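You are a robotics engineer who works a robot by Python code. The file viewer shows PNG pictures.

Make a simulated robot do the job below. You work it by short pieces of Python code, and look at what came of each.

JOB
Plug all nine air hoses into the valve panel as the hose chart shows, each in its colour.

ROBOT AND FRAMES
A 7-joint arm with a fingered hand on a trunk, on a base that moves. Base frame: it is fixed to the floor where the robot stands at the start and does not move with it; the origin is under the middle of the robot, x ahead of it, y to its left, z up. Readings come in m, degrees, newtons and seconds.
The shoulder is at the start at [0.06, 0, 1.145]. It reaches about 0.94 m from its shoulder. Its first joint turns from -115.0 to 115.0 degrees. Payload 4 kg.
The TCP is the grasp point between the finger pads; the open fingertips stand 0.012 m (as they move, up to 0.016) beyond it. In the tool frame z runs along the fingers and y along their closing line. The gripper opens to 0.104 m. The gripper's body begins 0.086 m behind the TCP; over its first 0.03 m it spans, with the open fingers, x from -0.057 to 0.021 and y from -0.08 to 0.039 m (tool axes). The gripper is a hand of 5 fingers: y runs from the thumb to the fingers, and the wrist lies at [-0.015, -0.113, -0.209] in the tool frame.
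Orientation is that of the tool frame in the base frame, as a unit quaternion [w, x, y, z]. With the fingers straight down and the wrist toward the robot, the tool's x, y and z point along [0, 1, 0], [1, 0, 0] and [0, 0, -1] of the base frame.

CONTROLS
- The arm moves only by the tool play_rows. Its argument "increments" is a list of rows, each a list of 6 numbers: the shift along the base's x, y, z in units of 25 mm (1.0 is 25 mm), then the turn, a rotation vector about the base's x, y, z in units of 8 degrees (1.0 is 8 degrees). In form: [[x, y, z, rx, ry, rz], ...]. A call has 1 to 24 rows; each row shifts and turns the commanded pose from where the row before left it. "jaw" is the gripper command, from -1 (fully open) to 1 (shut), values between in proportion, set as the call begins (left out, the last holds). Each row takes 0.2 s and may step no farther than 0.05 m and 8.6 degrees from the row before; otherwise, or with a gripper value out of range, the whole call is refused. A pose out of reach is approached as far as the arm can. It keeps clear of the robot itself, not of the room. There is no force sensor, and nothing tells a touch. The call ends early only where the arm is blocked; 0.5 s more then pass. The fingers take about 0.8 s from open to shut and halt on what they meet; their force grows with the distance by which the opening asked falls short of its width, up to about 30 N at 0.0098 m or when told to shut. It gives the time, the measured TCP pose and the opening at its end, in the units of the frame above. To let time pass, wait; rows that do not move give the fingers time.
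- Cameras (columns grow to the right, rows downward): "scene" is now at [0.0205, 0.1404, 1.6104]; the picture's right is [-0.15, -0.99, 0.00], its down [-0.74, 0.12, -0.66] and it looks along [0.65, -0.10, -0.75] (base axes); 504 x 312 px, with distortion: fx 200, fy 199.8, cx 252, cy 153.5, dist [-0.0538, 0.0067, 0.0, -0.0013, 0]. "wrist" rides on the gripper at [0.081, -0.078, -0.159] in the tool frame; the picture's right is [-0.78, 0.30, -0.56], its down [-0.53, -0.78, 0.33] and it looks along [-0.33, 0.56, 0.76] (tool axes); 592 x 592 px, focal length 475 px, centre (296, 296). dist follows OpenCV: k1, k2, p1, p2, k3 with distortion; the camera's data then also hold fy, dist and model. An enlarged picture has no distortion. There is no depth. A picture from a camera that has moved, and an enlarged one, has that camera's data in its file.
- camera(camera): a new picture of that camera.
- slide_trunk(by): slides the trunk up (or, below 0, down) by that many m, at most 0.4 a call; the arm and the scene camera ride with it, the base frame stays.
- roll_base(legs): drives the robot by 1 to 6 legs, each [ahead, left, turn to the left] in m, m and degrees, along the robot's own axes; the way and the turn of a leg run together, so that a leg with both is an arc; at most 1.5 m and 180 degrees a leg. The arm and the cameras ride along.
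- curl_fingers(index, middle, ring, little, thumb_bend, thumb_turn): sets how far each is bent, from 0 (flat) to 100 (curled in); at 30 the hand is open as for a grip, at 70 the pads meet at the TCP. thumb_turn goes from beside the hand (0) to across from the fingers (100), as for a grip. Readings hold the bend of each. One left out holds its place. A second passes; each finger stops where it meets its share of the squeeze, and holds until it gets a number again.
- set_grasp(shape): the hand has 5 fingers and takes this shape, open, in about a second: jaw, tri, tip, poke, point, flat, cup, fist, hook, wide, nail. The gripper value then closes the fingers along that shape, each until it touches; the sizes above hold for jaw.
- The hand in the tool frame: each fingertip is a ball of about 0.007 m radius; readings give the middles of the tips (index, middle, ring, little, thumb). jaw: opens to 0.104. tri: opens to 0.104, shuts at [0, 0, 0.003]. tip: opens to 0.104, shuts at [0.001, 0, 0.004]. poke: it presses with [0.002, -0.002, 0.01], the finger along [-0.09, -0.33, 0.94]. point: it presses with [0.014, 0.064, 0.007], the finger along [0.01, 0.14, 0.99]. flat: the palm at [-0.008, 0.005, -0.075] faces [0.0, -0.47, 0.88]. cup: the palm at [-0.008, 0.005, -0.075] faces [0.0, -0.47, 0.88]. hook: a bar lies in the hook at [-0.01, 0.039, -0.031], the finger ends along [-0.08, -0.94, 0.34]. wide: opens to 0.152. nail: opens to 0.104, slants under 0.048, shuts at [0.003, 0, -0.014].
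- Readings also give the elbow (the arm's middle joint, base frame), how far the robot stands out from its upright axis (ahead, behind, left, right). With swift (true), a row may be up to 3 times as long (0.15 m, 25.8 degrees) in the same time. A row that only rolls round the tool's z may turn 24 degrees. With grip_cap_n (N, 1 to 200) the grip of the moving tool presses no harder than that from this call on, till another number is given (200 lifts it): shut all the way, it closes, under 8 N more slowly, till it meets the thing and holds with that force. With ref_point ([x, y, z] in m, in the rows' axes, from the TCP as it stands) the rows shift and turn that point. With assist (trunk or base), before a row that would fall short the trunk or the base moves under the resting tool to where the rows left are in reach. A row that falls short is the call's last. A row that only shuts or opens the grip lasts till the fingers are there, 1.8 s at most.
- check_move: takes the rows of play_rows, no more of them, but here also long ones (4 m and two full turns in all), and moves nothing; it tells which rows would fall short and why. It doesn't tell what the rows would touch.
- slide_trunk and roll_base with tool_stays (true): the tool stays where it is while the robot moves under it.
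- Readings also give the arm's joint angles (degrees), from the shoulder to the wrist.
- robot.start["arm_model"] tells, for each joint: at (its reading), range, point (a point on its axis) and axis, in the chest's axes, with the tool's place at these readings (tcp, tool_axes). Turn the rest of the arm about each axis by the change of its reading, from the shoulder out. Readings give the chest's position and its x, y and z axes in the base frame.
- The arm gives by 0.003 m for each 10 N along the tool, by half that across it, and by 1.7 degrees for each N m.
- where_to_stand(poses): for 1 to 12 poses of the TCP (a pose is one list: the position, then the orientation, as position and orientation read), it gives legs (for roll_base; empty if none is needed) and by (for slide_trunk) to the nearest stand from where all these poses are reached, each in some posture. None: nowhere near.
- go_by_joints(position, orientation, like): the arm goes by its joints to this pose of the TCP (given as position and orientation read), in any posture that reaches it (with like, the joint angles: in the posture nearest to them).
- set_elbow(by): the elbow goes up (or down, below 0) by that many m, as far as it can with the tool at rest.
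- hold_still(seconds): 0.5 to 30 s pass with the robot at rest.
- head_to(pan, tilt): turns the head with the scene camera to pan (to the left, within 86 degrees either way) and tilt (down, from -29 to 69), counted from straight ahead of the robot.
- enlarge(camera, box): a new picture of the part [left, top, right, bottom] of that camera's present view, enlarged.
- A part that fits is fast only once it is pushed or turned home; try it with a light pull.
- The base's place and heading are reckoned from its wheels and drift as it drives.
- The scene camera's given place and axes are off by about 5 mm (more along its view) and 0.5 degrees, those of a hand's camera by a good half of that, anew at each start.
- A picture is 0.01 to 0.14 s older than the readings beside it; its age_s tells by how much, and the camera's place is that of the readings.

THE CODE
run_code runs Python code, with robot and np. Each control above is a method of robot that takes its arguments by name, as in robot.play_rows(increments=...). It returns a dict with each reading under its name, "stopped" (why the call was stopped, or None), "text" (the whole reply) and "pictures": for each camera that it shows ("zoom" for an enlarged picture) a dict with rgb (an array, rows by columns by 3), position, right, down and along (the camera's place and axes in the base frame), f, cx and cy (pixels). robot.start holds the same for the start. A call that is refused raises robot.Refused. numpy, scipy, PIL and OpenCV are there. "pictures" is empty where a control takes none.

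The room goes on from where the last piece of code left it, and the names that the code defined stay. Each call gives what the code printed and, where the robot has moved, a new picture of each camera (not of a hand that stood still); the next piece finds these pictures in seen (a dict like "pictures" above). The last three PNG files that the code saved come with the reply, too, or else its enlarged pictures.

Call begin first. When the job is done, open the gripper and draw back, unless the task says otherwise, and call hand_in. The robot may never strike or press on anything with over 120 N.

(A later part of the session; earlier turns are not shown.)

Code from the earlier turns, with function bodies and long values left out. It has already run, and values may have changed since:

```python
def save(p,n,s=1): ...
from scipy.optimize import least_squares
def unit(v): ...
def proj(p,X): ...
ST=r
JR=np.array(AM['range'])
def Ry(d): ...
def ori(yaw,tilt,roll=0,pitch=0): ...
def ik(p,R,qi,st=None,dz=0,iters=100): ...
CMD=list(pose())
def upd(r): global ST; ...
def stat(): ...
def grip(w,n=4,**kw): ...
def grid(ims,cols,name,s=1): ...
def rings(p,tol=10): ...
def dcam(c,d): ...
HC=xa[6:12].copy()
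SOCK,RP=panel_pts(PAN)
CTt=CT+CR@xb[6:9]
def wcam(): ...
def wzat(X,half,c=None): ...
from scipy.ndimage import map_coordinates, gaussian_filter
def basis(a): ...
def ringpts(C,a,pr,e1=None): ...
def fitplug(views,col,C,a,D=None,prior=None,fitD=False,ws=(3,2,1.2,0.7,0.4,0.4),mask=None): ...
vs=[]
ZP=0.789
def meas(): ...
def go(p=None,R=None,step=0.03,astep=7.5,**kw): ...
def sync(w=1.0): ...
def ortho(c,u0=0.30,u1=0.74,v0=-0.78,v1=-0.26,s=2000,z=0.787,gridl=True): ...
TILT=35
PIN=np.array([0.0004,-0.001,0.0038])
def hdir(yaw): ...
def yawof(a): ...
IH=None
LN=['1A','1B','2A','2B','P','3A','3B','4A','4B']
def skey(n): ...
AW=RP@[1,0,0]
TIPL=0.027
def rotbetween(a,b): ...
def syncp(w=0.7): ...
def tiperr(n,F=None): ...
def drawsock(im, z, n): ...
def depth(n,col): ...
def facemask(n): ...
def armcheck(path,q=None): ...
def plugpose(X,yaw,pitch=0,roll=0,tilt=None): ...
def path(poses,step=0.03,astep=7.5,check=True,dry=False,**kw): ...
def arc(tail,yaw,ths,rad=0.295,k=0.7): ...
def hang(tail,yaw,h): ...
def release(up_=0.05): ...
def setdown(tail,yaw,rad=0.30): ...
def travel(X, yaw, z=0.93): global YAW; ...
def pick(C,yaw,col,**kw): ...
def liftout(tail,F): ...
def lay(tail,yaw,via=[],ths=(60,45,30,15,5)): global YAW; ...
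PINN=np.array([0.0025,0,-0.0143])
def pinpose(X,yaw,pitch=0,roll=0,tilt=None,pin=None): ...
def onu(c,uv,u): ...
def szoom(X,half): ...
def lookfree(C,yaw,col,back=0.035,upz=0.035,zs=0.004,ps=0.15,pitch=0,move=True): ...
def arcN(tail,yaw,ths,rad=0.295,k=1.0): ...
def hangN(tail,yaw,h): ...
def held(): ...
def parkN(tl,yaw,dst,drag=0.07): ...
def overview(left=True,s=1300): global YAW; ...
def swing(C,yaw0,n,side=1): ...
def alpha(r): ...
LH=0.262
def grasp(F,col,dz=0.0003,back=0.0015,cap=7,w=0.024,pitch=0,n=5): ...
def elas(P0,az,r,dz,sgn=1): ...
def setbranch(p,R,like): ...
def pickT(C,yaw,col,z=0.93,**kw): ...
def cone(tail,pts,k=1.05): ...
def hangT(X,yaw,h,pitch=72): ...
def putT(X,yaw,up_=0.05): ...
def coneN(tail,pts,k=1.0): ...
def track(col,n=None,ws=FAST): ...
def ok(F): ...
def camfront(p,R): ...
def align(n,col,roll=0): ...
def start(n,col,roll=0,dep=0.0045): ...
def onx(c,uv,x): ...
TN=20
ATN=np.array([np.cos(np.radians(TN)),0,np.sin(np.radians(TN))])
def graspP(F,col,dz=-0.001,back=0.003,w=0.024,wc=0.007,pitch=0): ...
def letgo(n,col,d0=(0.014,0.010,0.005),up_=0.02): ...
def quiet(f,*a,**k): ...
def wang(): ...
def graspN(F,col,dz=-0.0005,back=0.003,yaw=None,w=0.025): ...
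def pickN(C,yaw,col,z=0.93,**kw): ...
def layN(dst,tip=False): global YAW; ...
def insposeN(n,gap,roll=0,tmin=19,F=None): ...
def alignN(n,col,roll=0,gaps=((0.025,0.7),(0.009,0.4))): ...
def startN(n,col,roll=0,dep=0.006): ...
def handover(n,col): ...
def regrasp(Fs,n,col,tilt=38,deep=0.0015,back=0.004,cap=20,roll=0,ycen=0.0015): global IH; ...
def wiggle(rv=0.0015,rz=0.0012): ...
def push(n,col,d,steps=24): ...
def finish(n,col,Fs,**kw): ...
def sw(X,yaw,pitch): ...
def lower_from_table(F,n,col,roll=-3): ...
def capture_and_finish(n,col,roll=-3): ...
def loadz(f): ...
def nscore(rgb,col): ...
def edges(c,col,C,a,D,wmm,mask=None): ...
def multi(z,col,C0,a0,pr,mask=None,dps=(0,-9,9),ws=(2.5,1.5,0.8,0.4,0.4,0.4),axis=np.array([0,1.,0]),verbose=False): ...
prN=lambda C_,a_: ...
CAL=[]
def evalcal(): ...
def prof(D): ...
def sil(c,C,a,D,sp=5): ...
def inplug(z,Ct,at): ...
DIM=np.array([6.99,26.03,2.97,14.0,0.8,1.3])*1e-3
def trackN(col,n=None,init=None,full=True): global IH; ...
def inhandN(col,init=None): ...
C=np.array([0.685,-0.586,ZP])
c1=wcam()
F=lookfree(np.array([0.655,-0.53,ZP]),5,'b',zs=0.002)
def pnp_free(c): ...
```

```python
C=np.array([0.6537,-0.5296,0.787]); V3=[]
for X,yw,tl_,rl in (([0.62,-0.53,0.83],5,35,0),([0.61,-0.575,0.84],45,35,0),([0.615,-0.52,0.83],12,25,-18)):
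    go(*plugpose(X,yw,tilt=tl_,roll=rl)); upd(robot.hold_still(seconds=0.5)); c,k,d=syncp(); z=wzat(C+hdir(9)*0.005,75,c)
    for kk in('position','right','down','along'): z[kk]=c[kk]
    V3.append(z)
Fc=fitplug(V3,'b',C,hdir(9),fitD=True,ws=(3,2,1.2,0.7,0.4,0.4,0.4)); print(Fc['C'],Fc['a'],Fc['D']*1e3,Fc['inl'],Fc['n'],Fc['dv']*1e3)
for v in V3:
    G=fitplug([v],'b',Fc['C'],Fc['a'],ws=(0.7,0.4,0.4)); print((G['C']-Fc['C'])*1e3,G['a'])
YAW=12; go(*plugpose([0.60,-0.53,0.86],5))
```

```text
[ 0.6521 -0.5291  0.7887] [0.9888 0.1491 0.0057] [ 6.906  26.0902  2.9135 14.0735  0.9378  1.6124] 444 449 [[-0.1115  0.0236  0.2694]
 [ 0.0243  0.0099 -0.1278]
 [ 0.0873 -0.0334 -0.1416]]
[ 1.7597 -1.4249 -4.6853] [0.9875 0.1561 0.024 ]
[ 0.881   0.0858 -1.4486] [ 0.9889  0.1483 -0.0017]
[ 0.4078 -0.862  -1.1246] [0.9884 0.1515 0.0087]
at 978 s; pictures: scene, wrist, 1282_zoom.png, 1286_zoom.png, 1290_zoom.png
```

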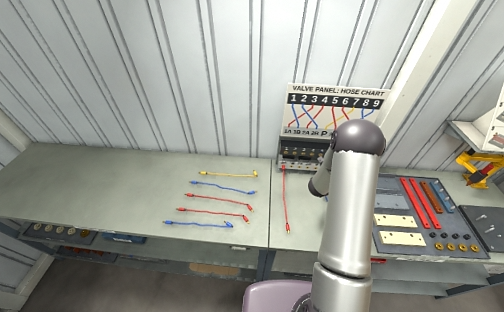

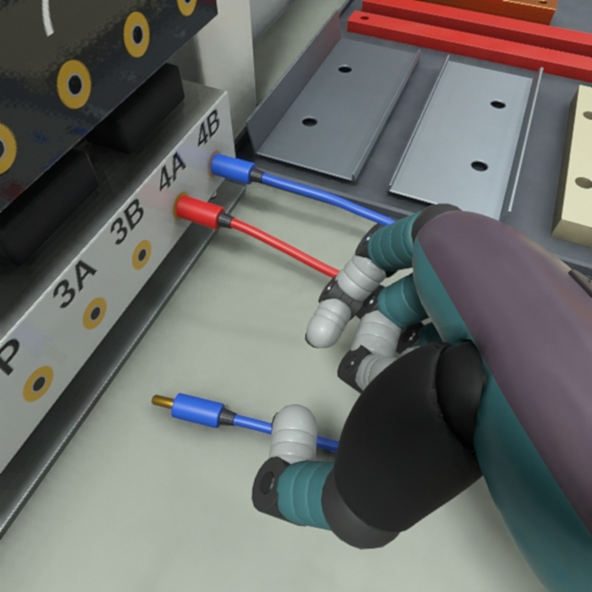

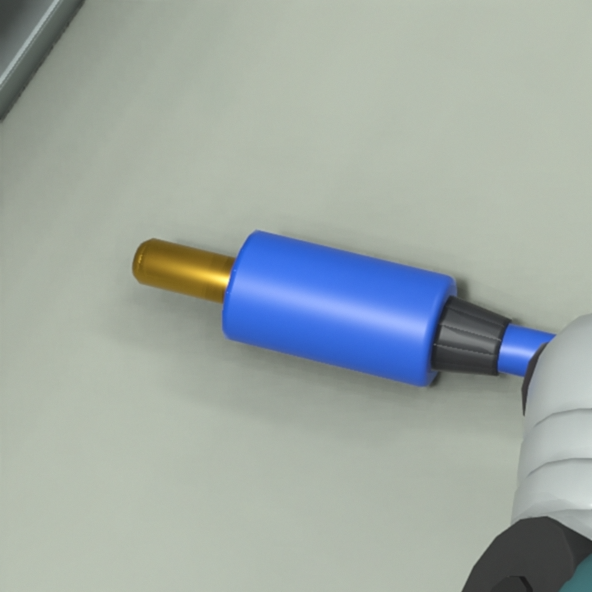

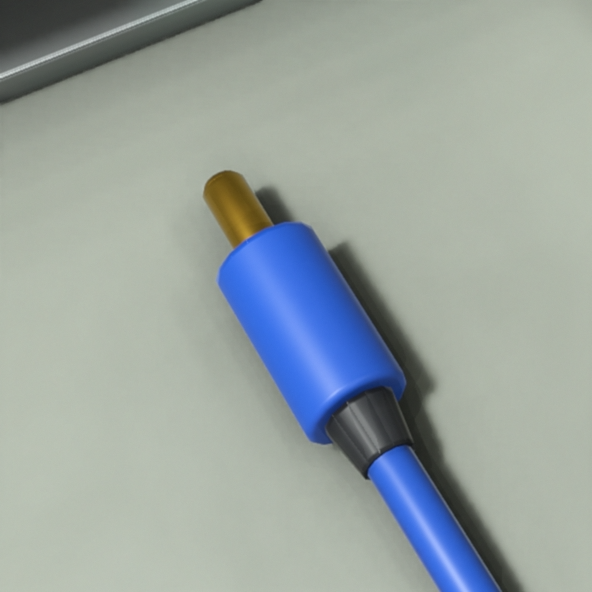

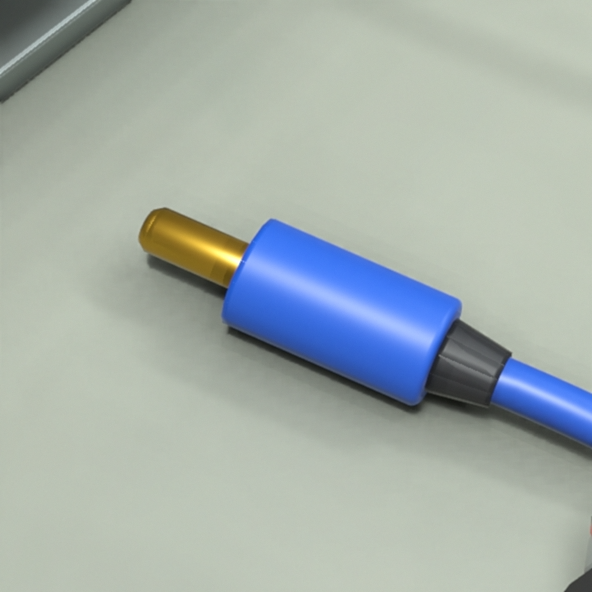

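```python
EM=dict(g=2.2,mode='rgb')
def edges(c,col,C,a,D,wmm,mask=None):
    S_=c.setdefault('_s',{}); S,mm=sil(c,C,a,D); res=[]; H,W_=c['rgb'].shape[:2]; key='lin%.1f'%EM['g']
    if key not in S_: S_[key]=[gaussian_filter((c['rgb'][...,i]/255.)**EM['g'],0.8) for i in range(3)]
    for part,i0,i1,t,P,n in S:
        k=col if part==0 else 's'
        if 'n'+k not in S_: S_['n'+k]=nscore(c['rgb'],k)
        w=max(3,wmm*mm); o=np.arange(-w-3,w+3.01,0.5); Q=P[:,None]+o[None,:,None]*n[:,None]; xy=[Q[...,1],Q[...,0]]
        v=map_coordinates(S_['n'+k],xy,order=1,mode='nearest'); g=(v[:,:-8]-v[:,8:]); oo=o[4:-4]; thr=20
        if wmm<=0.45:
            I=np.stack([map_coordinates(ch,xy,order=1,mode='nearest') for ch in S_[key]],-1); dI=I[:,:-8]-I[:,8:]; sc=I.mean((1,2))[:,None]+0.01
            if EM['mode']=='rgb': g=np.linalg.norm(dI,axis=-1)
            else: g=dI@{'r':[1,-0.5,-0.5],'b':[-0.6,-0.3,1],'y':[0.6,0.4,-1],'s':[0.6,0.4,-1]}[k]
            g=g/sc*(v[:,:6].mean(1)>(25 if part==0 else 15))[:,None]; thr=0.12
        j=np.argmax(g[:,1:-1]*np.exp(-0.5*(oo[1:-1]/(1.2*w))**2),1)+1; ii=np.arange(len(j))
        gm=g[ii,j]; den=g[ii,j-1]-2*gm+g[ii,j+1]
        off=oo[j]+np.clip(0.5*(g[ii,j-1]-g[ii,j+1])/np.where(den<-1e-9,den,-1e9),-1,1)*0.5
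        E=P+off[:,None]*n
        ok_=(gm>thr)&(E[:,0]>3)&(E[:,1]>3)&(E[:,0]<W_-4)&(E[:,1]<H-4)
        if mask is not None: ok_&=~mask(c,P)
        res.append((part,i0[ok_],i1[ok_],t[ok_],E[ok_],n[ok_]))
    return res,mm
GT=[('r',v,np.array([0.6643,-0.3067,0.7888]),unit([1,-0.0067,0])) for v in vs]+[('b',v,Fc['C'].copy(),unit([0.9888,0.1491,0])) for v in Fc['views']]+[(c_[0],inplug(*c_[2:]),np.zeros(3),np.array([1.,0,0])) for c_ in CAL]
def bench(D):
    o=[]
    for col,v,C,a_ in GT:
        G=fitplug([v],col,C,a_,D=D,ws=(0.7,0.4,0.4,0.4)); o.append([(G['C']-C)[2]*1e3,(G['C']+G['a']*TIPL-C)[2]*1e3])
    return np.array(o)
for g_,mode in ((2.2,'rgb'),(2.2,'chroma'),(1.0,'chroma'),(1.5,'chroma')):
    EM.update(g=g_,mode=mode); Ds=[]
    for sl in (GT[:3],GT[3:6],GT[6:10],GT[10:]):
        C=sl[0][2]; G=fitplug([s[1] for s in sl],sl[0][0],C,sl[0][3],fitD=True,prior=lambda C_,a_:list((C_-C)/0.0004)+[a_[2]/0.004],ws=(0.7,0.4,0.4)); Ds.append(G['D'])
    o=bench(np.mean(Ds,0)); print(g_,mode,'rb',(np.array(Ds)[:,0]*1e3).round(2),'D',(np.mean(Ds,0)*1e3).round(2),'\n  centre',o[:,0].round(1),'\n  tip',o[:,1].round(1))
```

```text
2.2 rgb rb [6.92 6.9  6.96 7.02] D [ 6.95 25.95  2.96 14.13  0.71  1.49] 
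  centre [-2.  -1.1  0.2 -3.  -0.7 -0.7 -0.6  0.6  0.5  0.6  0.1  0.8  1.4  1.3] 
  tip [-1.6 -1.1  0.3 -2.5 -0.7 -0.5 -0.7 -0.2  0.3  0.8  0.  -0.1  0.8  1.7]
2.2 chroma rb [6.9  6.84 6.93 6.98] D [ 6.91 25.91  2.94 13.91  0.62  1.23] 
  centre [-0.8 -0.5  0.5 -2.1 -0.3 -3.7 -0.3  0.9  0.4  0.8  0.3  1.1  1.1  1.1] 
  tip [-0.5 -0.5  0.8 -1.4 -0.4 -3.7 -0.   0.1  0.6  1.2  0.8 -0.1  1.   1.6]
1.0 chroma rb [6.89 6.86 6.95 6.98] D [ 6.92 26.02  2.85 13.98  0.8   1.4 ] 
  centre [-1.2 -0.8  0.1 -2.  -0.4 -1.9 -0.4  0.9  0.7  0.9 -0.   0.7  1.   1. ] 
  tip [-0.9 -0.8  0.2 -1.8 -0.6 -1.7 -0.4 -0.5  0.4  1.4  0.1 -0.7  0.7  1.8]
1.5 chroma rb [6.9  6.86 6.94 6.98] D [ 6.92 25.96  2.89 13.98  0.69  1.39] 
  centre [-1.  -0.7  0.3 -1.9 -0.5 -3.1 -0.3  0.9  0.6  0.7  0.1  0.8  1.1  1. ] 
  tip [-0.9 -0.8  0.4 -1.6 -0.6 -2.7 -0.3 -0.3  0.5  1.3  0.3 -0.6  0.9  1.7]
at 978 s; pictures: none, as the robot has not moved
```

```python
_fitplug=fitplug
def fitplug(views,col,C,a,D=None,prior=None,fitD=False,ws=(3,2,1.2,0.7,0.4,0.4),mask=None):
    if fitD: return _fitplug(views,col,C,a,D,prior,fitD,ws,mask)
    D0=(DIM if D is None else D).copy(); D=D0.copy(); C=np.array(C,float); a=unit(a); v=views[0]; dr=np.zeros(2)
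    for w in ws:
        ed,mm=edges(v,col,C,a,D,w,mask); e1,e2=basis(a)
        def un(x):
            D_=D0.copy(); D_[[0,2]]+=(dr+x[5:7])*1e-3; return C+x[:3]*1e-3,unit(a+e1*x[3]*0.05+e2*x[4]*0.05),D_
        def f(x,only=False):
            C_,a_,D_=un(x); r=[]; PP=[ringpts(C_,a_,pr,e1) for pr in prof(D_)]
            for part,i0,i1,t,E,n in ed:
                if len(t)==0: continue
                uv=proj(v,PP[part]); r.append(((uv[i0]+(uv[i1]-uv[i0])*t[:,None]-E)*n).sum(1)/mm)
            r=np.concatenate(r)
            if only: return r
            sc=max(0.08,w/4); r=np.sign(r)*sc*np.sqrt(np.log1p((r/sc)**2))/0.25
            return np.r_[r,(dr+x[5:7])/(EM['sr'] if w<0.75 else 0.01),prior(C_,a_) if prior else []]
        s=least_squares(f,np.zeros(7),max_nfev=20); r=f(s.x,True); C,a,D=un(s.x); dr=dr+s.x[5:7]
    return dict(C=C,a=a,D=D,n=len(r),inl=int((abs(r)<0.15).sum()),med=float(np.median(abs(r))),ED=[(ed,mm)],views=[v])
for g_,mode,D in ((2.2,'rgb',[6.95,25.95,2.96,14.05,0.72,1.42]),(1.0,'rgb',[6.95,26.02,2.95,14.05,0.8,1.42]),(1.0,'chroma',[6.92,26.02,2.85,13.98,0.8,1.4])):
    for sr in (0.05,0.12):
        EM.update(g=g_,mode=mode,sr=sr); o=bench(np.array(D)*1e-3); print(g_,mode,sr,'\n  centre',o[:,0].round(1),'\n  tip   ',o[:,1].round(1),o[:,1].std().round(2))
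```

```text
2.2 rgb 0.05 
  centre [-1.4 -0.8  0.2 -3.1 -0.5 -0.6 -0.5  0.6  0.4  0.6 -0.1  0.3  0.8  0.9] 
  tip    [-1.  -0.8  0.4 -2.4 -0.5 -0.3 -0.5 -0.1  0.3  0.6  0.  -0.   0.6  1. ] 0.82
2.2 rgb 0.12 
  centre [ 0.3  0.1  0.3 -1.7 -0.2 -0.5 -0.6  0.6  0.3  0.5 -0.2  0.1  0.6  0.6] 
  tip    [ 0.5  0.1  0.4 -1.2 -0.2 -0.3 -0.6 -0.1  0.2  0.4 -0.1 -0.1  0.5  0.6] 0.48
1.0 rgb 0.05 
  centre [-1.9 -0.7  0.2 -2.6 -0.1 -0.4 -0.3  0.3  0.4  0.8 -0.1  0.1  0.8  0.9] 
  tip    [-1.6 -0.8  0.3 -2.2 -0.3 -0.3 -0.6 -0.1  0.3  0.9 -0.2 -0.3  0.5  1.2] 0.87
1.0 rgb 0.12 
  centre [ 0.2  0.1  0.2 -1.   0.5 -0.5 -0.4  0.2  0.2  0.6 -0.1 -0.2  0.4  0.6] 
  tip    [ 0.3  0.   0.3 -0.8  0.2 -0.4 -0.7 -0.1  0.2  0.7 -0.3 -0.3  0.4  0.8] 0.45
1.0 chroma 0.05 
  centre [-0.6 -0.6  0.2 -1.5 -0.2 -1.3 -0.5  0.9  0.3  0.5 -0.2  0.6  0.5  0.6] 
  tip    [-0.4 -0.6  0.4 -1.4 -0.4 -1.2 -0.6 -0.5  0.3  0.8 -0.  -0.8  0.5  1. ] 0.7
1.0 chroma 0.12 
  centre [ 0.6  0.1  0.2 -0.9  0.3 -0.5 -0.5  0.8  0.1  0.3 -0.2  0.6  0.3  0.4] 
  tip    [ 0.6  0.   0.4 -0.8  0.  -0.6 -0.6 -0.6  0.2  0.6 -0.1 -0.9  0.4  0.6] 0.52
at 978 s; pictures: none, as the robot has not moved
```

```python
EM.update(g=1.0,mode='rgb',sr=0.15); DIM=np.array([6.95,26.02,2.95,14.05,0.8,1.42])*1e-3
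def tipnow(n,F=None):
    F=F or IH; c,p,R=meas(); return RP.T@(p+R@(F['C']+F['a']*TIPL)-SOCK[skey(n)])*1000,(p-CMD[0])*1e3
def startN(n,col,roll=0,off=(0,0),deps=(0.001,0.003,0.0055)):
    F0=IH; o=RP@[0,off[0],off[1]]
    for dep in deps:
        p,R=insposeN(n,-dep,roll,F=F0); assert camfront(p,R)<0.741,'camera too close'
        go(p+o,R,step=0.002); F=trackN(col,n,full=False); e,lag=tipnow(n); print('  cmd %.1f depth'%(dep*1e3),e.round(1),'lag',lag.round(1))
        bad=not ok(F) or abs(F['pitch']-F0['pitch'])>7 or np.hypot(e[1],e[2])>2.8 or (dep>0.0025 and e[0]<0.7 and F0['fwd']-F['fwd']>0.9)
        if bad: break
    im=drawsock(F['im'],F['views'][0],n)
    if bad or e[0]<2.0:
        print('MISSED'); go(CMD[0]-AW*(dep+0.004),step=0.004); return None,im
    return e[0],im
def capture(n,col,roll=-3):
    for k in range(3):
        (g,log)=quiet(alignN,n,col,roll=roll,**({} if k==0 else dict(gaps=((0.009,0.5),)))); print(log.splitlines()[-2:]); assert g
        d,im=startN(n,col,roll=roll)
        if d is not None: return im
        F=trackN(col)
        if not ok(F) or F['pitch']>14: break
    save(im,'a.png',0.7); raise Exception('not started; still holding' if held() else 'lost')
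def capture_and_finish(n,col,roll=-3):
    im=capture(n,col,roll)
    Fs=handover(n,col)
    if not(1.5<Fs['depth']<10 and Fs['inl']>80): grid([im,Fs['im']],2,'a.png',0.6); raise Exception('not started')
    for k in range(3):
        Fs,ims=finish(n,col,Fs)
        if Fs['depth']>12.9 or Fs['inl']<60: break
    grid(ims,3,'a.png',0.5); return Fs
sync(); F=lookfree(np.array([0.652,-0.529,ZP]),9,'b',zs=0.0007,ps=0.03); assert F['inl']>100
Fs=lower_from_table(F,'3B','b')
```

```text
plug [ 0.6518 -0.5285  0.7888] yaw 8.5 pitch -0.1 inl 157 157 med 0.011
nail fwd 2.8 side -1.3 up 0.4 | pitch -4.1 side 0.3 | inl 172/179 w 0.0087
nail fwd 2.9 side -0.9 up -0.6 | pitch 1.1 side -1.5 | inl 173/181 w 0.0087
nail fwd 2.9 side -0.7 up -0.8 | pitch 3.7 side -2.0 | inl 171/179 w 0.0087
['nail fwd 3.2 side -1.4 up -1.5 | pitch 6.4 side -3.1 | inl 161/181 w 0.0080', '  tip rel socket u -2.9 v 0.8 z -0.2 | yaw 1.5 pitch 5.2']
nail fwd 2.7 side -0.5 up -1.2 | pitch 9.2 side -4.1 | inl 63/67 w 0.0086
  cmd 1.0 depth [ 0.7 -0.1  0.9] lag [ 0.3  0.3 -0.7]
nail fwd 2.6 side -0.7 up -1.1 | pitch 8.9 side -5.8 | inl 44/45 w 0.0086
  cmd 3.0 depth [2.5 1.3 1.6] lag [0.3 0.7 0.1]
MISSED
nail fwd 3.1 side -0.5 up -1.3 | pitch 7.9 side -1.5 | inl 167/178 w 0.0086
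['nail fwd 3.1 side -0.5 up -1.2 | pitch 8.2 side -1.2 | inl 168/179 w 0.0086', '  tip rel socket u -3.3 v -0.3 z -0.0 | yaw 0.1 pitch 7.1']
nail fwd 3.2 side -0.6 up -1.2 | pitch 9.9 side -2.1 | inl 114/125 w 0.0086
  cmd 1.0 depth [0.9 0.3 0.3] lag [-0.1 -0.2 -0.4]
nail fwd 2.7 side -0.8 up -1.5 | pitch 10.2 side -2.9 | inl 63/68 w 0.0079
  cmd 3.0 depth [3.8 1.  1.6] lag [ 1.3 -0.1  1. ]
nail fwd 2.0 side -1.2 up -0.5 | pitch 11.3 side -2.8 | inl 33/33 w 0.0079
  cmd 5.5 depth [3.8 1.5 3.2] lag [-0.4 -0.   1.2]
MISSED
nail fwd 2.6 side -1.0 up -1.7 | pitch 8.7 side -2.4 | inl 162/176 w 0.0078
['nail fwd 2.9 side -1.1 up -1.9 | pitch 8.9 side -0.7 | inl 161/179 w 0.0077', '  tip rel socket u -2.7 v -0.7 z 0.1 | yaw -1.6 pitch 8.1']
nail fwd 3.0 side -1.1 up -1.8 | pitch 11.2 side -1.5 | inl 113/125 w 0.0077
  cmd 1.0 depth [0.7 0.7 2.5] lag [-0.3  0.1  1.6]
nail fwd 2.9 side -1.2 up -1.8 | pitch 11.0 side -1.9 | inl 88/94 w 0.0077
  cmd 3.0 depth [2.9 2.1 1.2] lag [0.1 1.2 0.4]
nail fwd 2.2 side -1.2 up -1.5 | pitch 13.3 side -1.7 | inl 48/49 w 0.0077
  cmd 5.5 depth [3.2 1.6 1.3] lag [-1.3  0.6 -0.9]
3B depth 2.8 v 0.0 z 0.4 yaw -0.9 pitch 9.8 inl 146/151
['inhand fwd 5.1 side 1.0 up 1.7 | pitch -2.1 side 0.2 | inl 105/106 med 0.023 w 0.0085', '  depth 3.2 (v 0.8 z 0.1) arm lag [-0.7  0.1 -0.8]']
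4.2/0.6[f5.2 u1.0 s-0] 4.9/1.2[f5.0 u0.9 s-0] 6.3/0.9[f4.6 u2.0 s-0] 7.6/1.2[f4.7 u1.9 s0] 8.8/1.2[f4.4 u2.1 s-0] 9.5/2.0[f4.4 u1.4 s-0] 9.2/3.9[f4.4 u-0.0 s-1] w9.9/3.1[f4.4 u1.2 s0] 10.4/4.1[f4.3 u0.4 s-0] w10.8/3.5[f4.3 u2.6 s-0] 11.7/4.1[f4.3 u2.8 s-0] w14.4/1.7[f4.5 u2.4 s0] 14.6/2.7[f4.3 u2.7 s-0] 14.3/4.3[f4.0 u2.7 s-0]
3B depth 13.8 v 0.0 z -0.1 yaw 0.0 pitch -0.3 inl 88/88
at 1043 s; pictures: scene, wrist, a.png
```

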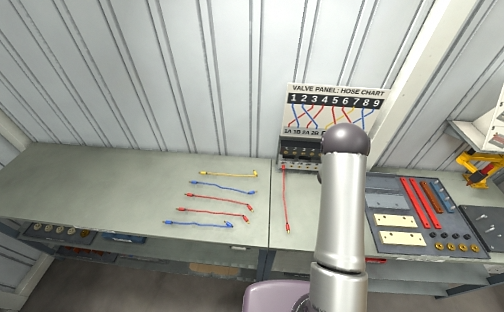

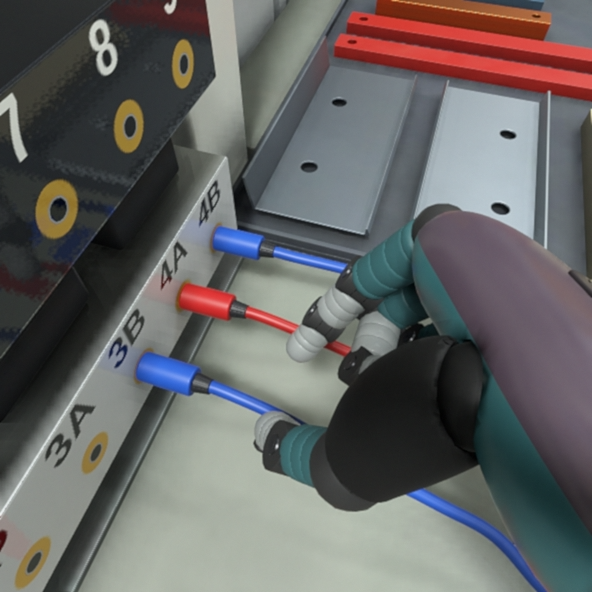

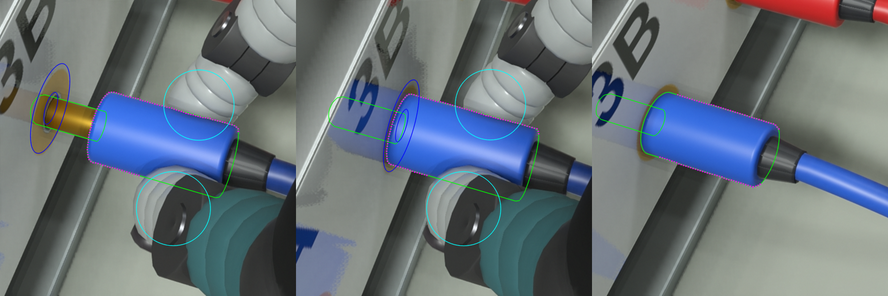

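```python
def insposeN(n,gap,roll=0,F=None):
    F=F or IH; teff=TN-F['pitch']; tw=max(19 if n in LN else 21,min(23,teff+8)); nose=max(0,tw-teff)
    aw=RP@Ry(-nose)@[1,0,0]; R0=RP@ori(0,teff,roll,pitch=nose); R=rotbetween(R0@F['a'],aw)@R0
    tip=SOCK[skey(n)]-AW*gap
    return tip-R@(F['C']+F['a']*TIPL),R
def startN(n,col,roll=0,off=(0,0),deps=(0.001,0.003,0.0055)):
    F0=IH; o=RP@[0,off[0],off[1]]; seen_=-9; im=None
    for dep in deps:
        p,R=insposeN(n,-dep,roll,F=F0); assert camfront(p,R)<0.741,'camera too close'
        go(p+o,R,step=0.002); F=trackN(col,n,full=False); e,lag=tipnow(n); print('  cmd %.1f depth'%(dep*1e3),e.round(1),'lag',lag.round(1))
        im=drawsock(F['im'],F['views'][0],n); bad=not held()
        if F['inl']>=40:
            seen_=e[0]; bad|=abs(F['pitch']-F0['pitch'])>9 or np.hypot(e[1],e[2])>4 or (dep>0.0025 and e[0]<0.7 and F0['fwd']-F['fwd']>0.9)
        if bad: break
    if bad or seen_<1.8:
        print('MISSED'); go(CMD[0]-AW*(dep+0.004),step=0.004); return None,im
    return seen_,im
def overview(left=True,s=1000):
    global YAW
    travel(np.array([0.50,-0.72,0]),45,z=1.05)
    if ST['joint angles'][0]<55 or ST['joint angles'][0]>80 or ST['joint angles'][5]>5: setbranch(*plugpose([0.50,-0.72,1.05],45),[70,35,30,100,-60,-15,65])
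    sync()
    if left: z=szoom([0.52,-0.27,0.79],130); save(ortho(z,v0=-0.75,v1=0.2,s=s),'a.png')
    else: z=szoom([0.52,-0.5,0.79],80); save(ortho(z,s=1400),'a.png')
    return z
YAW=0; z=overview(left=False)
```

```text
at 1051 s; pictures: scene, wrist, a.png
```

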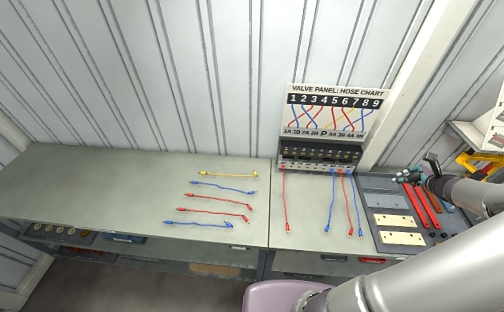

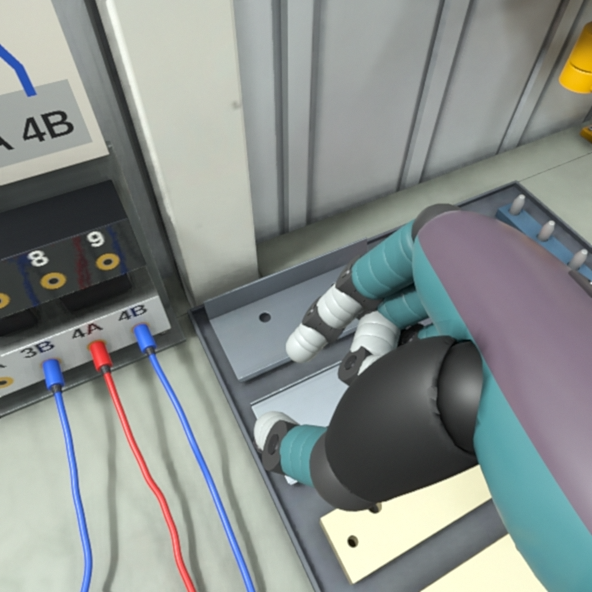

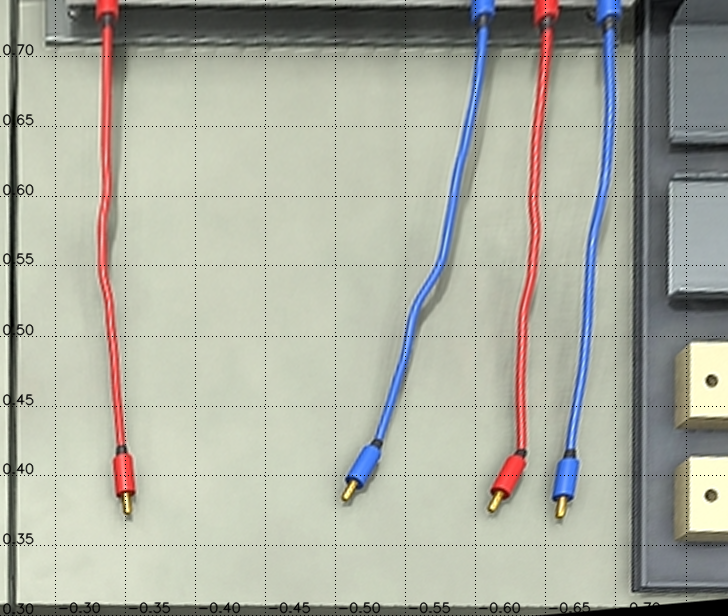

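```python
import inspect
ok_src=True
print(stat())
```

```text
p [ 0.5003 -0.7218  1.053 ] err mm [ 1.1  0.3 -0.2] deg [-0.   0.1  0.1] q [68.8, 34.0, 22.1, 97.8, -120.8, -25.2, 133.1] w 0.025 chest z 1.1454
None
at 1051 s; pictures: none, as the robot has not moved
```

```python
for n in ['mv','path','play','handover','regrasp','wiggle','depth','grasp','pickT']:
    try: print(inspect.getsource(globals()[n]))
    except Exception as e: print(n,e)
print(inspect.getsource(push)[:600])
print(TILT,TN,PIN,PINN,TIPL,AW,RP,CTt)
print([ (r,round(alpha(r))) for r in np.arange(1,0.0,-0.1).round(2)])
z=overview()
```

```text
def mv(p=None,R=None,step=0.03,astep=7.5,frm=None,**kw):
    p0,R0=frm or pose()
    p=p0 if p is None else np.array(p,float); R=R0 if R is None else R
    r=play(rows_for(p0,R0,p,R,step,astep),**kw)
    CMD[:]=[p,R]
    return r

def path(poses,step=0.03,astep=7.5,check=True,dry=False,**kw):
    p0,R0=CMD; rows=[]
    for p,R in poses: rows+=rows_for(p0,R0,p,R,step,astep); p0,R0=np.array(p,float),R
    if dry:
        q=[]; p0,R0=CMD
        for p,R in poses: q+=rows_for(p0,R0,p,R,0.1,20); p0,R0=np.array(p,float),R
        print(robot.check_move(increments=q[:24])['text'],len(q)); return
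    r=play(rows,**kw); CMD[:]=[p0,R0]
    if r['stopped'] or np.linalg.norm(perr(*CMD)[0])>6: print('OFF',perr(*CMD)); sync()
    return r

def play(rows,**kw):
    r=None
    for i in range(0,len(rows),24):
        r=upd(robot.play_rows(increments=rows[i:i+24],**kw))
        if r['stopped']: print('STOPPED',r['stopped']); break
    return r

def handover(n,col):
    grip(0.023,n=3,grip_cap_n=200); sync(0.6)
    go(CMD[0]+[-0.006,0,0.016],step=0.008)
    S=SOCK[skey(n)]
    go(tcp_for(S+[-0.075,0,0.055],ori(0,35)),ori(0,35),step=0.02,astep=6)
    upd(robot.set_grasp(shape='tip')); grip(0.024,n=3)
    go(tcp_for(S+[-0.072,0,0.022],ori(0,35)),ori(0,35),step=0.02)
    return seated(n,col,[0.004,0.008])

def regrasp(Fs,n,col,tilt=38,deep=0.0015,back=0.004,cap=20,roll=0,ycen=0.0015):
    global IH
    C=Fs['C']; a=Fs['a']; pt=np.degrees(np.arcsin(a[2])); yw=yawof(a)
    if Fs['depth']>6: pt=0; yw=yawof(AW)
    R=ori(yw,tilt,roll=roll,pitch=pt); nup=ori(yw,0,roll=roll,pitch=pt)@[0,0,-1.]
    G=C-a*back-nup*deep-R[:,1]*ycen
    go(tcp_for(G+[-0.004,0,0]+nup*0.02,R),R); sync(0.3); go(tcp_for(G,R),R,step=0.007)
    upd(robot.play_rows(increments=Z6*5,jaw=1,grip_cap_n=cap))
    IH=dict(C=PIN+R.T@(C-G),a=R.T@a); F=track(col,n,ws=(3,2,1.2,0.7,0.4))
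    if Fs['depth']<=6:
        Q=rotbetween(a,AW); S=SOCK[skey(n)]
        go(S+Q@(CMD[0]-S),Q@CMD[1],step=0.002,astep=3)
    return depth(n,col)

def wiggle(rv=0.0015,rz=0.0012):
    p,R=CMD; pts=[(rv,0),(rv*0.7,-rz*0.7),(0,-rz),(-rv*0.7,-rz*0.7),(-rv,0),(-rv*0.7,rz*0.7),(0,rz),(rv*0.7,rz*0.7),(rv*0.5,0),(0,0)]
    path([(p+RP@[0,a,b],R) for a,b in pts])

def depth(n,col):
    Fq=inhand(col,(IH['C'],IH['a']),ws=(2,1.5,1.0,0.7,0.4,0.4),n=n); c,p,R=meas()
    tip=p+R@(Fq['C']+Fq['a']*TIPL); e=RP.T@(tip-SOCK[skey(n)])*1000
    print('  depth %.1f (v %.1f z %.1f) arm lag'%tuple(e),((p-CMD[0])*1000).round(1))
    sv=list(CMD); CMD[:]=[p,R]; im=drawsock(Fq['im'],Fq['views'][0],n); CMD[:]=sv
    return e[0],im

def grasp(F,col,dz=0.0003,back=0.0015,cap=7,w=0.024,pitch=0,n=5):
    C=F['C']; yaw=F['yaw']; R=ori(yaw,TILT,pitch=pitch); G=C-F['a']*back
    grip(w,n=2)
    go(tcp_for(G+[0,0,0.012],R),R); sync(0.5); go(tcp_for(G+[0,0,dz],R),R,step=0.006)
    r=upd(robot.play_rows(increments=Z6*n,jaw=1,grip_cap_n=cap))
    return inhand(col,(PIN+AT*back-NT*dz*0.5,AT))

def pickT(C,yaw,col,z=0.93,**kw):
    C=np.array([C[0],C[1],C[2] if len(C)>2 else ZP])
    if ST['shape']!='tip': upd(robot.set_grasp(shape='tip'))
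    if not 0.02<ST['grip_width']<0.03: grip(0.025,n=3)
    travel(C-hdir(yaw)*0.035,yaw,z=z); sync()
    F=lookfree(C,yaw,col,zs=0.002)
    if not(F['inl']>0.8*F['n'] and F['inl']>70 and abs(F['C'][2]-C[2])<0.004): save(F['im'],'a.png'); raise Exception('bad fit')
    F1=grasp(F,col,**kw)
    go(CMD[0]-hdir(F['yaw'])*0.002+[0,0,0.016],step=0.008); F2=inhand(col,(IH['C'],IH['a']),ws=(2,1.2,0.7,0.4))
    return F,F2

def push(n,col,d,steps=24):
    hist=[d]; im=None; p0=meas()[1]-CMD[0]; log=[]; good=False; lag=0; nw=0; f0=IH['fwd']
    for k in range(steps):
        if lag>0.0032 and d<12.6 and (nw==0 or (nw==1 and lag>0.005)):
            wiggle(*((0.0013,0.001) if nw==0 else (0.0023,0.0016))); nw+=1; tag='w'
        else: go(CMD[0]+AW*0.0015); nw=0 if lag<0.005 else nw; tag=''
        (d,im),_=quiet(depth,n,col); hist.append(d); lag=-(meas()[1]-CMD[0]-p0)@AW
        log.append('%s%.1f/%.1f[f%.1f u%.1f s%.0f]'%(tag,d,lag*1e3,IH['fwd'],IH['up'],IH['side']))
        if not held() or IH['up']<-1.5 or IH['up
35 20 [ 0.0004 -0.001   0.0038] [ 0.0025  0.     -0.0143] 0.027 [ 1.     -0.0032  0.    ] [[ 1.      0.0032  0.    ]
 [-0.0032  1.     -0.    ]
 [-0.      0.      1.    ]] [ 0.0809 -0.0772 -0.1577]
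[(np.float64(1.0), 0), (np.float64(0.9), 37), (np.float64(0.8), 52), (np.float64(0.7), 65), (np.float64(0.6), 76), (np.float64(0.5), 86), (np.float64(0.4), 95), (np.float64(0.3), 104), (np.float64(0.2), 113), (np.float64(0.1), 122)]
at 1051 s; pictures: scene, wrist, a.png
```

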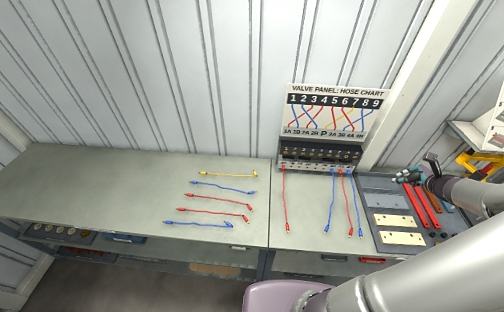

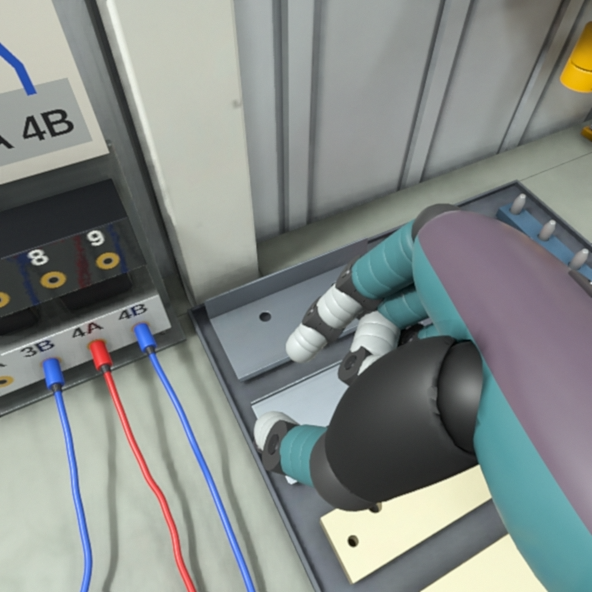

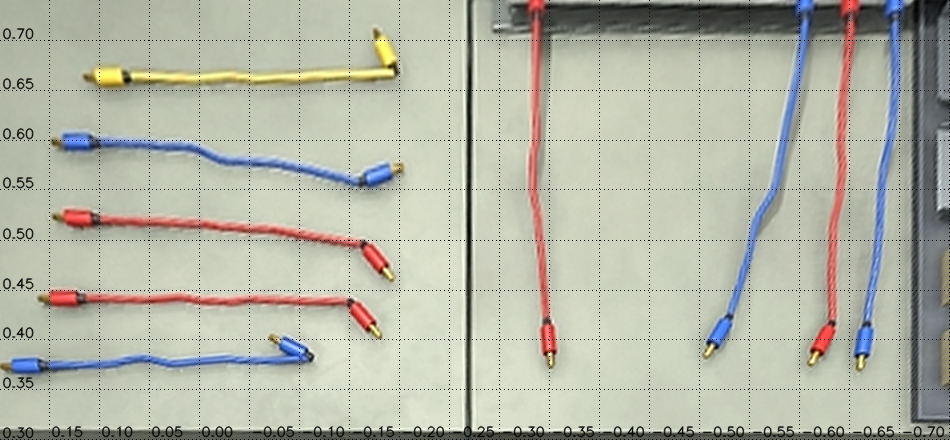

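```python
travel(np.array([0.44,-0.54,0]),100,z=1.0); print(stat())
p,R=plugpose([0.44,-0.54,0.93],150); armcheck([(p,R)])
def swingposes(nl,psi,rs,side=1,dphi=0,dth=0):
    P0=SOCK[skey(nl)]-AW*0.035; out=[]
    for i,r in enumerate(rs):
        ps=psi[i] if np.ndim(psi) else psi
        e=np.array([0,side*np.cos(np.radians(ps)),np.sin(np.radians(ps))]); al=alpha(r)
        ph=al+(dphi[i] if np.ndim(dphi) else dphi); th=ph+al+dth
        col_=P0+r*LH*(np.cos(np.radians(ph))*np.array([-1.,0,0])+np.sin(np.radians(ph))*e)
        a=np.cos(np.radians(th))*np.array([-1.,0,0])+np.sin(np.radians(th))*e
        yw=yawof(a); yw=yw%360 if side>0 and yw<-90 else yw
        out.append(pinpose(col_+0.019*a,yw,pitch=np.degrees(np.arcsin(a[2]))))
    return out
SW=swingposes('3B',[20,35,42,45,45,45,45],[0.97,0.93,0.87,0.8,0.7,0.6,0.55],dphi=[0,0,0,0,-2,-5,-8])
q,e=ik(p,R,np.array(ST['joint angles']))
armcheck(SW+[pinpose([0.655,-0.56,0.95],0),pinpose([0.655,-0.666,0.937],0)],q)
print([round(camfront(*x),3) for x in SW])
```

```text
p [ 0.4396 -0.5417  1.0018] err mm [-1.8  0.6 -1.1] deg [-0.3  0.1 -0.4] q [69.3, 40.0, 30.6, 102.6, -140.3, -50.9, 109.2] w 0.025 chest z 1.1454
None
[ 0.443 -0.54   0.933] [  49.   61.   23.   73. -164.  -82.   93.] 0.0
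[ 0.416 -0.485  0.858] [  52.   62.   24.   89. -160.  -60.   90.] 0.0
[ 0.45  -0.459  0.907] [  52.   63.   25.   87. -147.  -66.  106.] 0.0
[ 0.501 -0.443  0.943] [  59.   62.   31.   95. -128.  -54.  112.] 0.0
[ 0.555 -0.44   0.959] [ 71.  66.  49. 109. -90. -24.  84.] 0.0
[ 0.61  -0.449  0.953] [ 44.  51.  32. 114. -10. -37.  43.] 0.0
[ 0.646 -0.466  0.937] [ 19.  47.  15. 106.  35. -33.  26.] 0.0
[ 0.655 -0.476  0.928] [ 10.  48.   7. 101.  54. -29.  15.] 0.0
[ 0.658 -0.56   0.936] [ 10.  51.   5.  82. 115. -42. -43.] 0.0
[ 0.658 -0.666  0.923] [ 21.  56.   4.  75. 115. -36. -52.] 0.0
[np.float64(0.403), np.float64(0.446), np.float64(0.46), np.float64(0.467), np.float64(0.52), np.float64(0.591), np.float64(0.619)]
at 1053 s; pictures: scene, wrist
```

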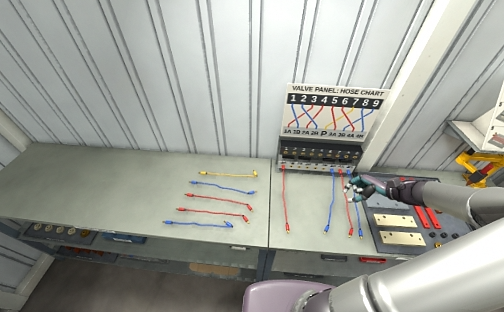

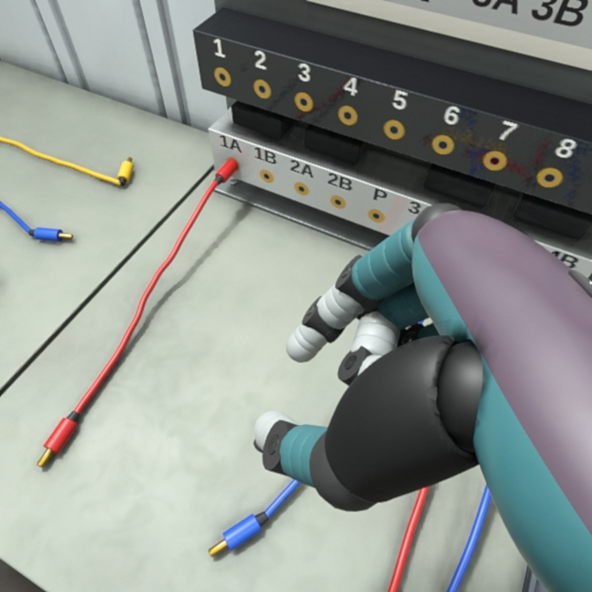

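```python
print(JR.T)
F,F2=pickN([0.410,-0.522],150,'b')
print(stat()); grid([F['im'],F2['im']],2,'a.png',0.6)
```

```text
[[-112.  -18. -147.    2. -164. -115. -172.]
 [ 112.  155.  147.  152.  164.  115.  172.]]
plug [ 0.4076 -0.5188  0.7884] yaw 149.5 pitch -0.1 inl 151 155 med 0.012
nail fwd 3.2 side -0.9 up -0.5 | pitch 0.1 side -1.8 | inl 168/179 w 0.0084
nail fwd 3.1 side -0.8 up -0.7 | pitch -0.6 side -2.7 | inl 167/180 w 0.0081
p [ 0.4076 -0.5183  0.7888] err mm [-0.5  0.8 -0.9] deg [ 0.1 -0.3  0.2] q [37.2, 64.5, 0.3, 89.4, -138.5, -58.2, 57.1] w 0.0081 chest z 1.1441
None
at 1066 s; pictures: scene, wrist, a.png
```

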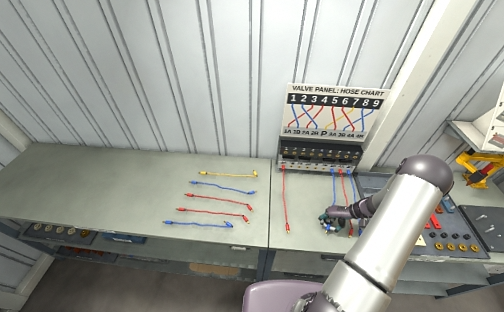

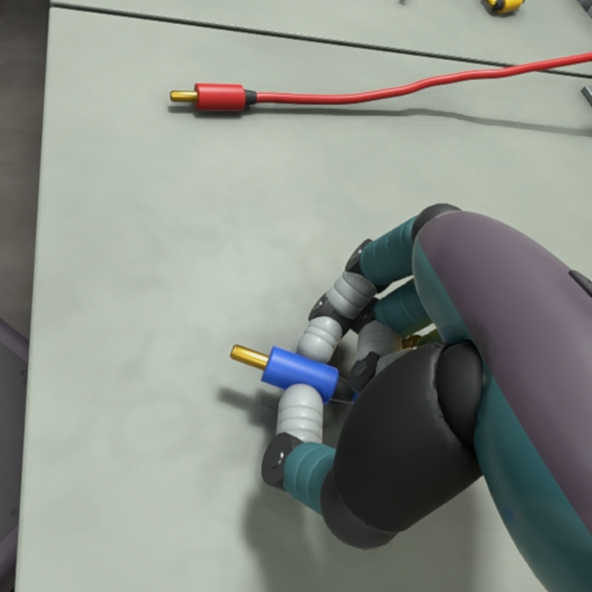

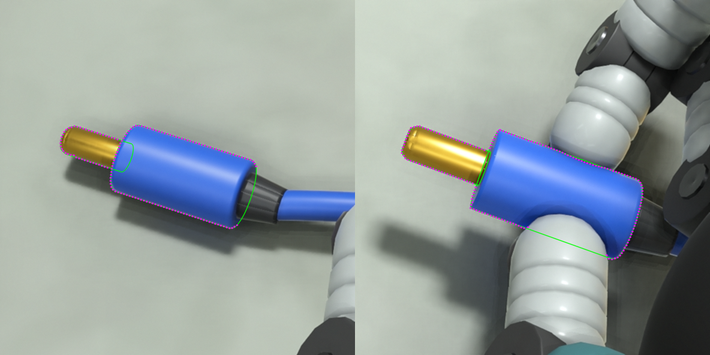

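```python
ims=[]
for i,P_ in enumerate(SW[:4]):
    path([P_],step=0.02,astep=6); F=trackN('b',full=False); ims.append(F['im'])
    if not ok(F): break
YAW=yawof(CMD[1]@ATN); print(YAW,stat()); z=szoom([0.56,-0.52,0.87],70); grid(ims,4,'a.png',0.4); save(z,'b.png')
```

```text
nail fwd 3.1 side -0.7 up -1.0 | pitch 0.2 side -2.9 | inl 167/177 w 0.0081
nail fwd 3.5 side -0.8 up -0.9 | pitch 1.1 side -1.2 | inl 160/177 w 0.0080
nail fwd 3.6 side -0.8 up -1.0 | pitch 2.1 side -1.2 | inl 161/176 w 0.0080
nail fwd 3.7 side -0.8 up -0.9 | pitch 4.0 side -1.0 | inl 158/176 w 0.0080
p [ 0.5545 -0.4404  0.9597] err mm [-0.6 -0.   0.8] deg [-0.2  0.  -0.2] q [41.9, 51.2, 12.4, 109.5, -73.8, -52.6, 90.0] w 0.008 chest z 1.1456
69.58804972146808 None
at 1072 s; pictures: scene, wrist, a.png, b.png
```

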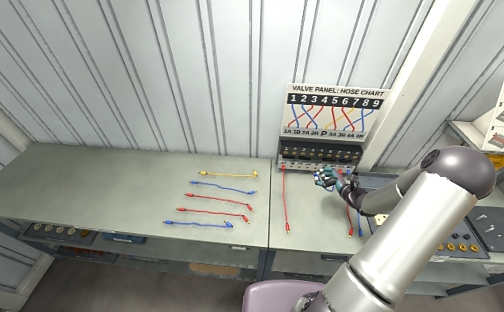

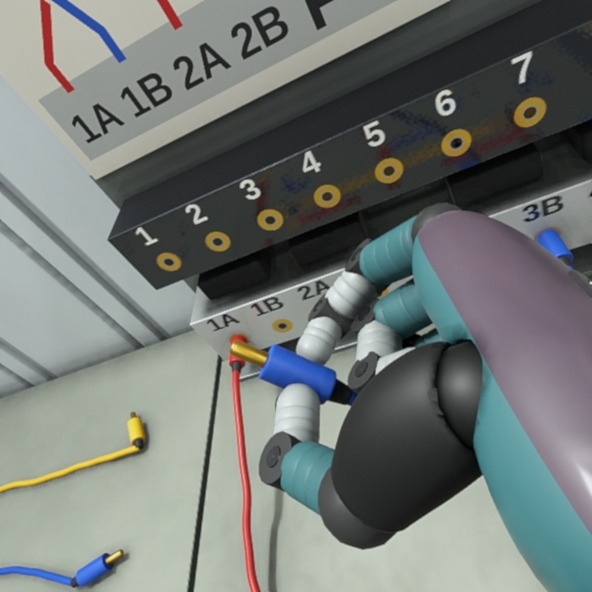

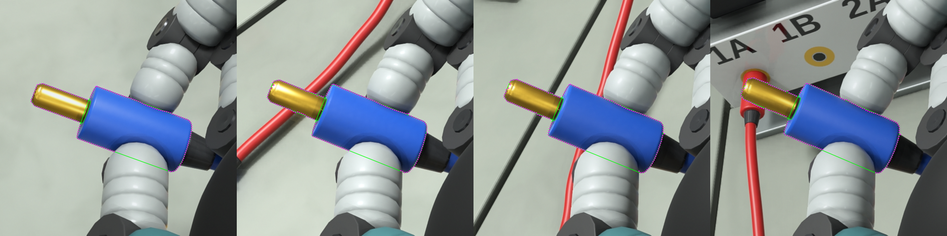

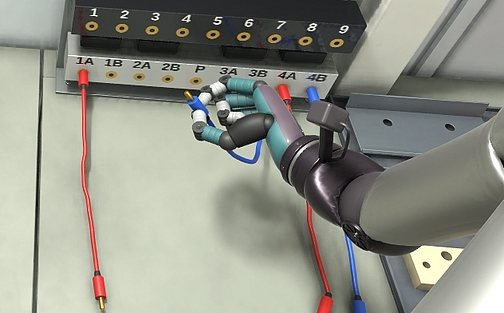

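```python
ims=[]
for i,P_ in enumerate(SW[4:]):
    path([P_],step=0.02,astep=6); F=trackN('b',full=False); ims.append(F['im'])
    if not ok(F) or F['pitch']>16: break
YAW=yawof(CMD[1]@ATN); print(YAW,stat()); z=szoom([0.56,-0.52,0.87],70); grid(ims,4,'a.png',0.4); save(z,'b.png')
```

```text
nail fwd 3.8 side -0.8 up -1.1 | pitch 4.4 side -0.2 | inl 158/177 w 0.0079
nail fwd 3.5 side -1.0 up -1.2 | pitch 4.7 side -1.8 | inl 162/180 w 0.0084
nail fwd 3.4 side -0.9 up -1.3 | pitch 5.0 side -1.8 | inl 155/179 w 0.0084
p [ 0.6555 -0.4756  0.9274] err mm [ 0.   0.4 -0.4] deg [-0.3 -0.   0.1] q [-9.8, 49.1, -19.0, 101.8, 41.1, -18.1, 42.0] w 0.0084 chest z 1.1456
19.115010319132455 None
at 1077 s; pictures: scene, wrist, a.png, b.png
```

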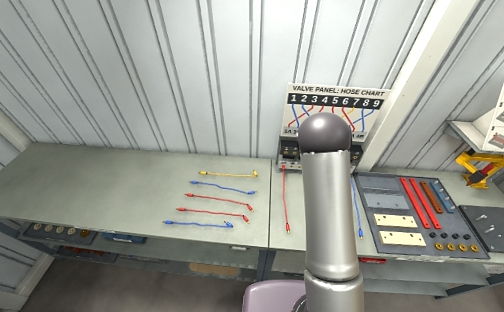

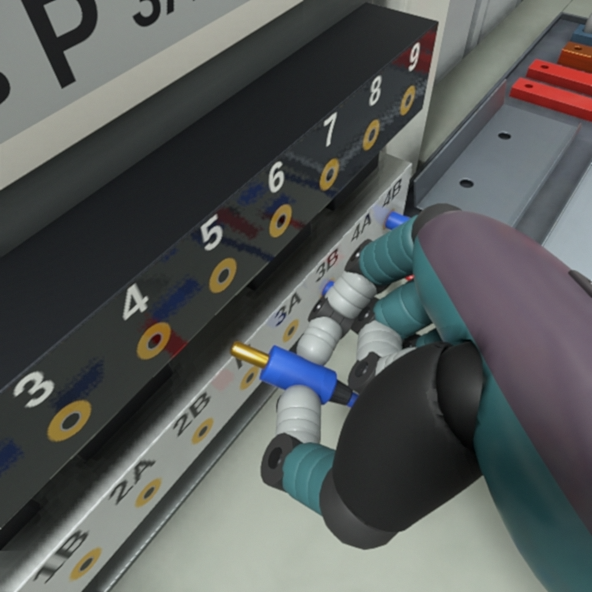

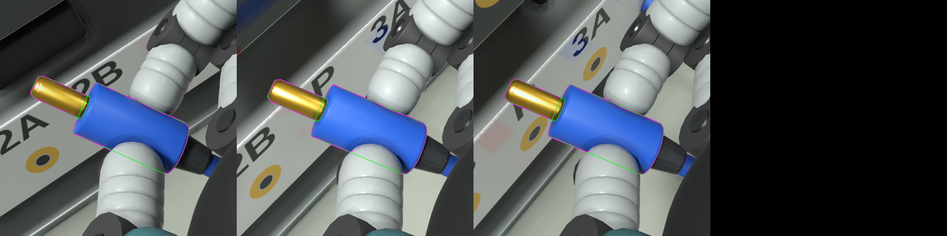

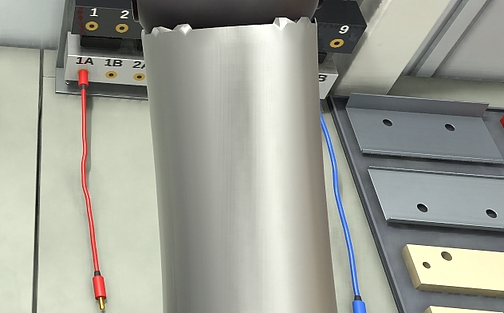

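```python
ims=[]
PP=[pinpose([0.652,-0.525,0.95],8,pitch=12),pinpose([0.652,-0.58,0.955],0,pitch=9),pinpose([0.652,-0.625,0.95],0,pitch=6),pinpose([0.652,-0.666,0.938],0,pitch=3)]
print([round(camfront(*x),3) for x in PP])
for i,P_ in enumerate(PP):
    path([P_],step=0.015,astep=5); F=trackN('b',full=False); ims.append(F['im'])
    if not ok(F) or F['pitch']>16: break
YAW=yawof(CMD[1]@ATN); print(YAW,stat()); z=szoom([0.6,-0.62,0.87],60); grid(ims,4,'a.png',0.4); save(z,'b.png')
```

```text
[np.float64(0.653), np.float64(0.672), np.float64(0.681), np.float64(0.689)]
nail fwd 3.1 side -0.8 up -1.0 | pitch 5.5 side -1.2 | inl 158/179 w 0.0084
nail fwd 3.1 side -0.9 up -0.9 | pitch 5.7 side -1.3 | inl 143/176 w 0.0084
nail fwd 3.1 side -0.8 up -3.1 | pitch 6.1 side 1.3 | inl 134/172 w 0.0083
nail fwd 3.1 side -1.0 up -3.1 | pitch 6.8 side 1.9 | inl 149/172 w 0.0079
p [ 0.6552 -0.6644  0.9223] err mm [-0.1  1.6 -1.6] deg [0.1 0.3 0.1] q [-17.0, 76.7, -67.0, 78.7, 62.5, 28.9, 47.7] w 0.0079 chest z 1.1461
0.0 None
at 1084 s; pictures: scene, wrist, a.png, b.png
```

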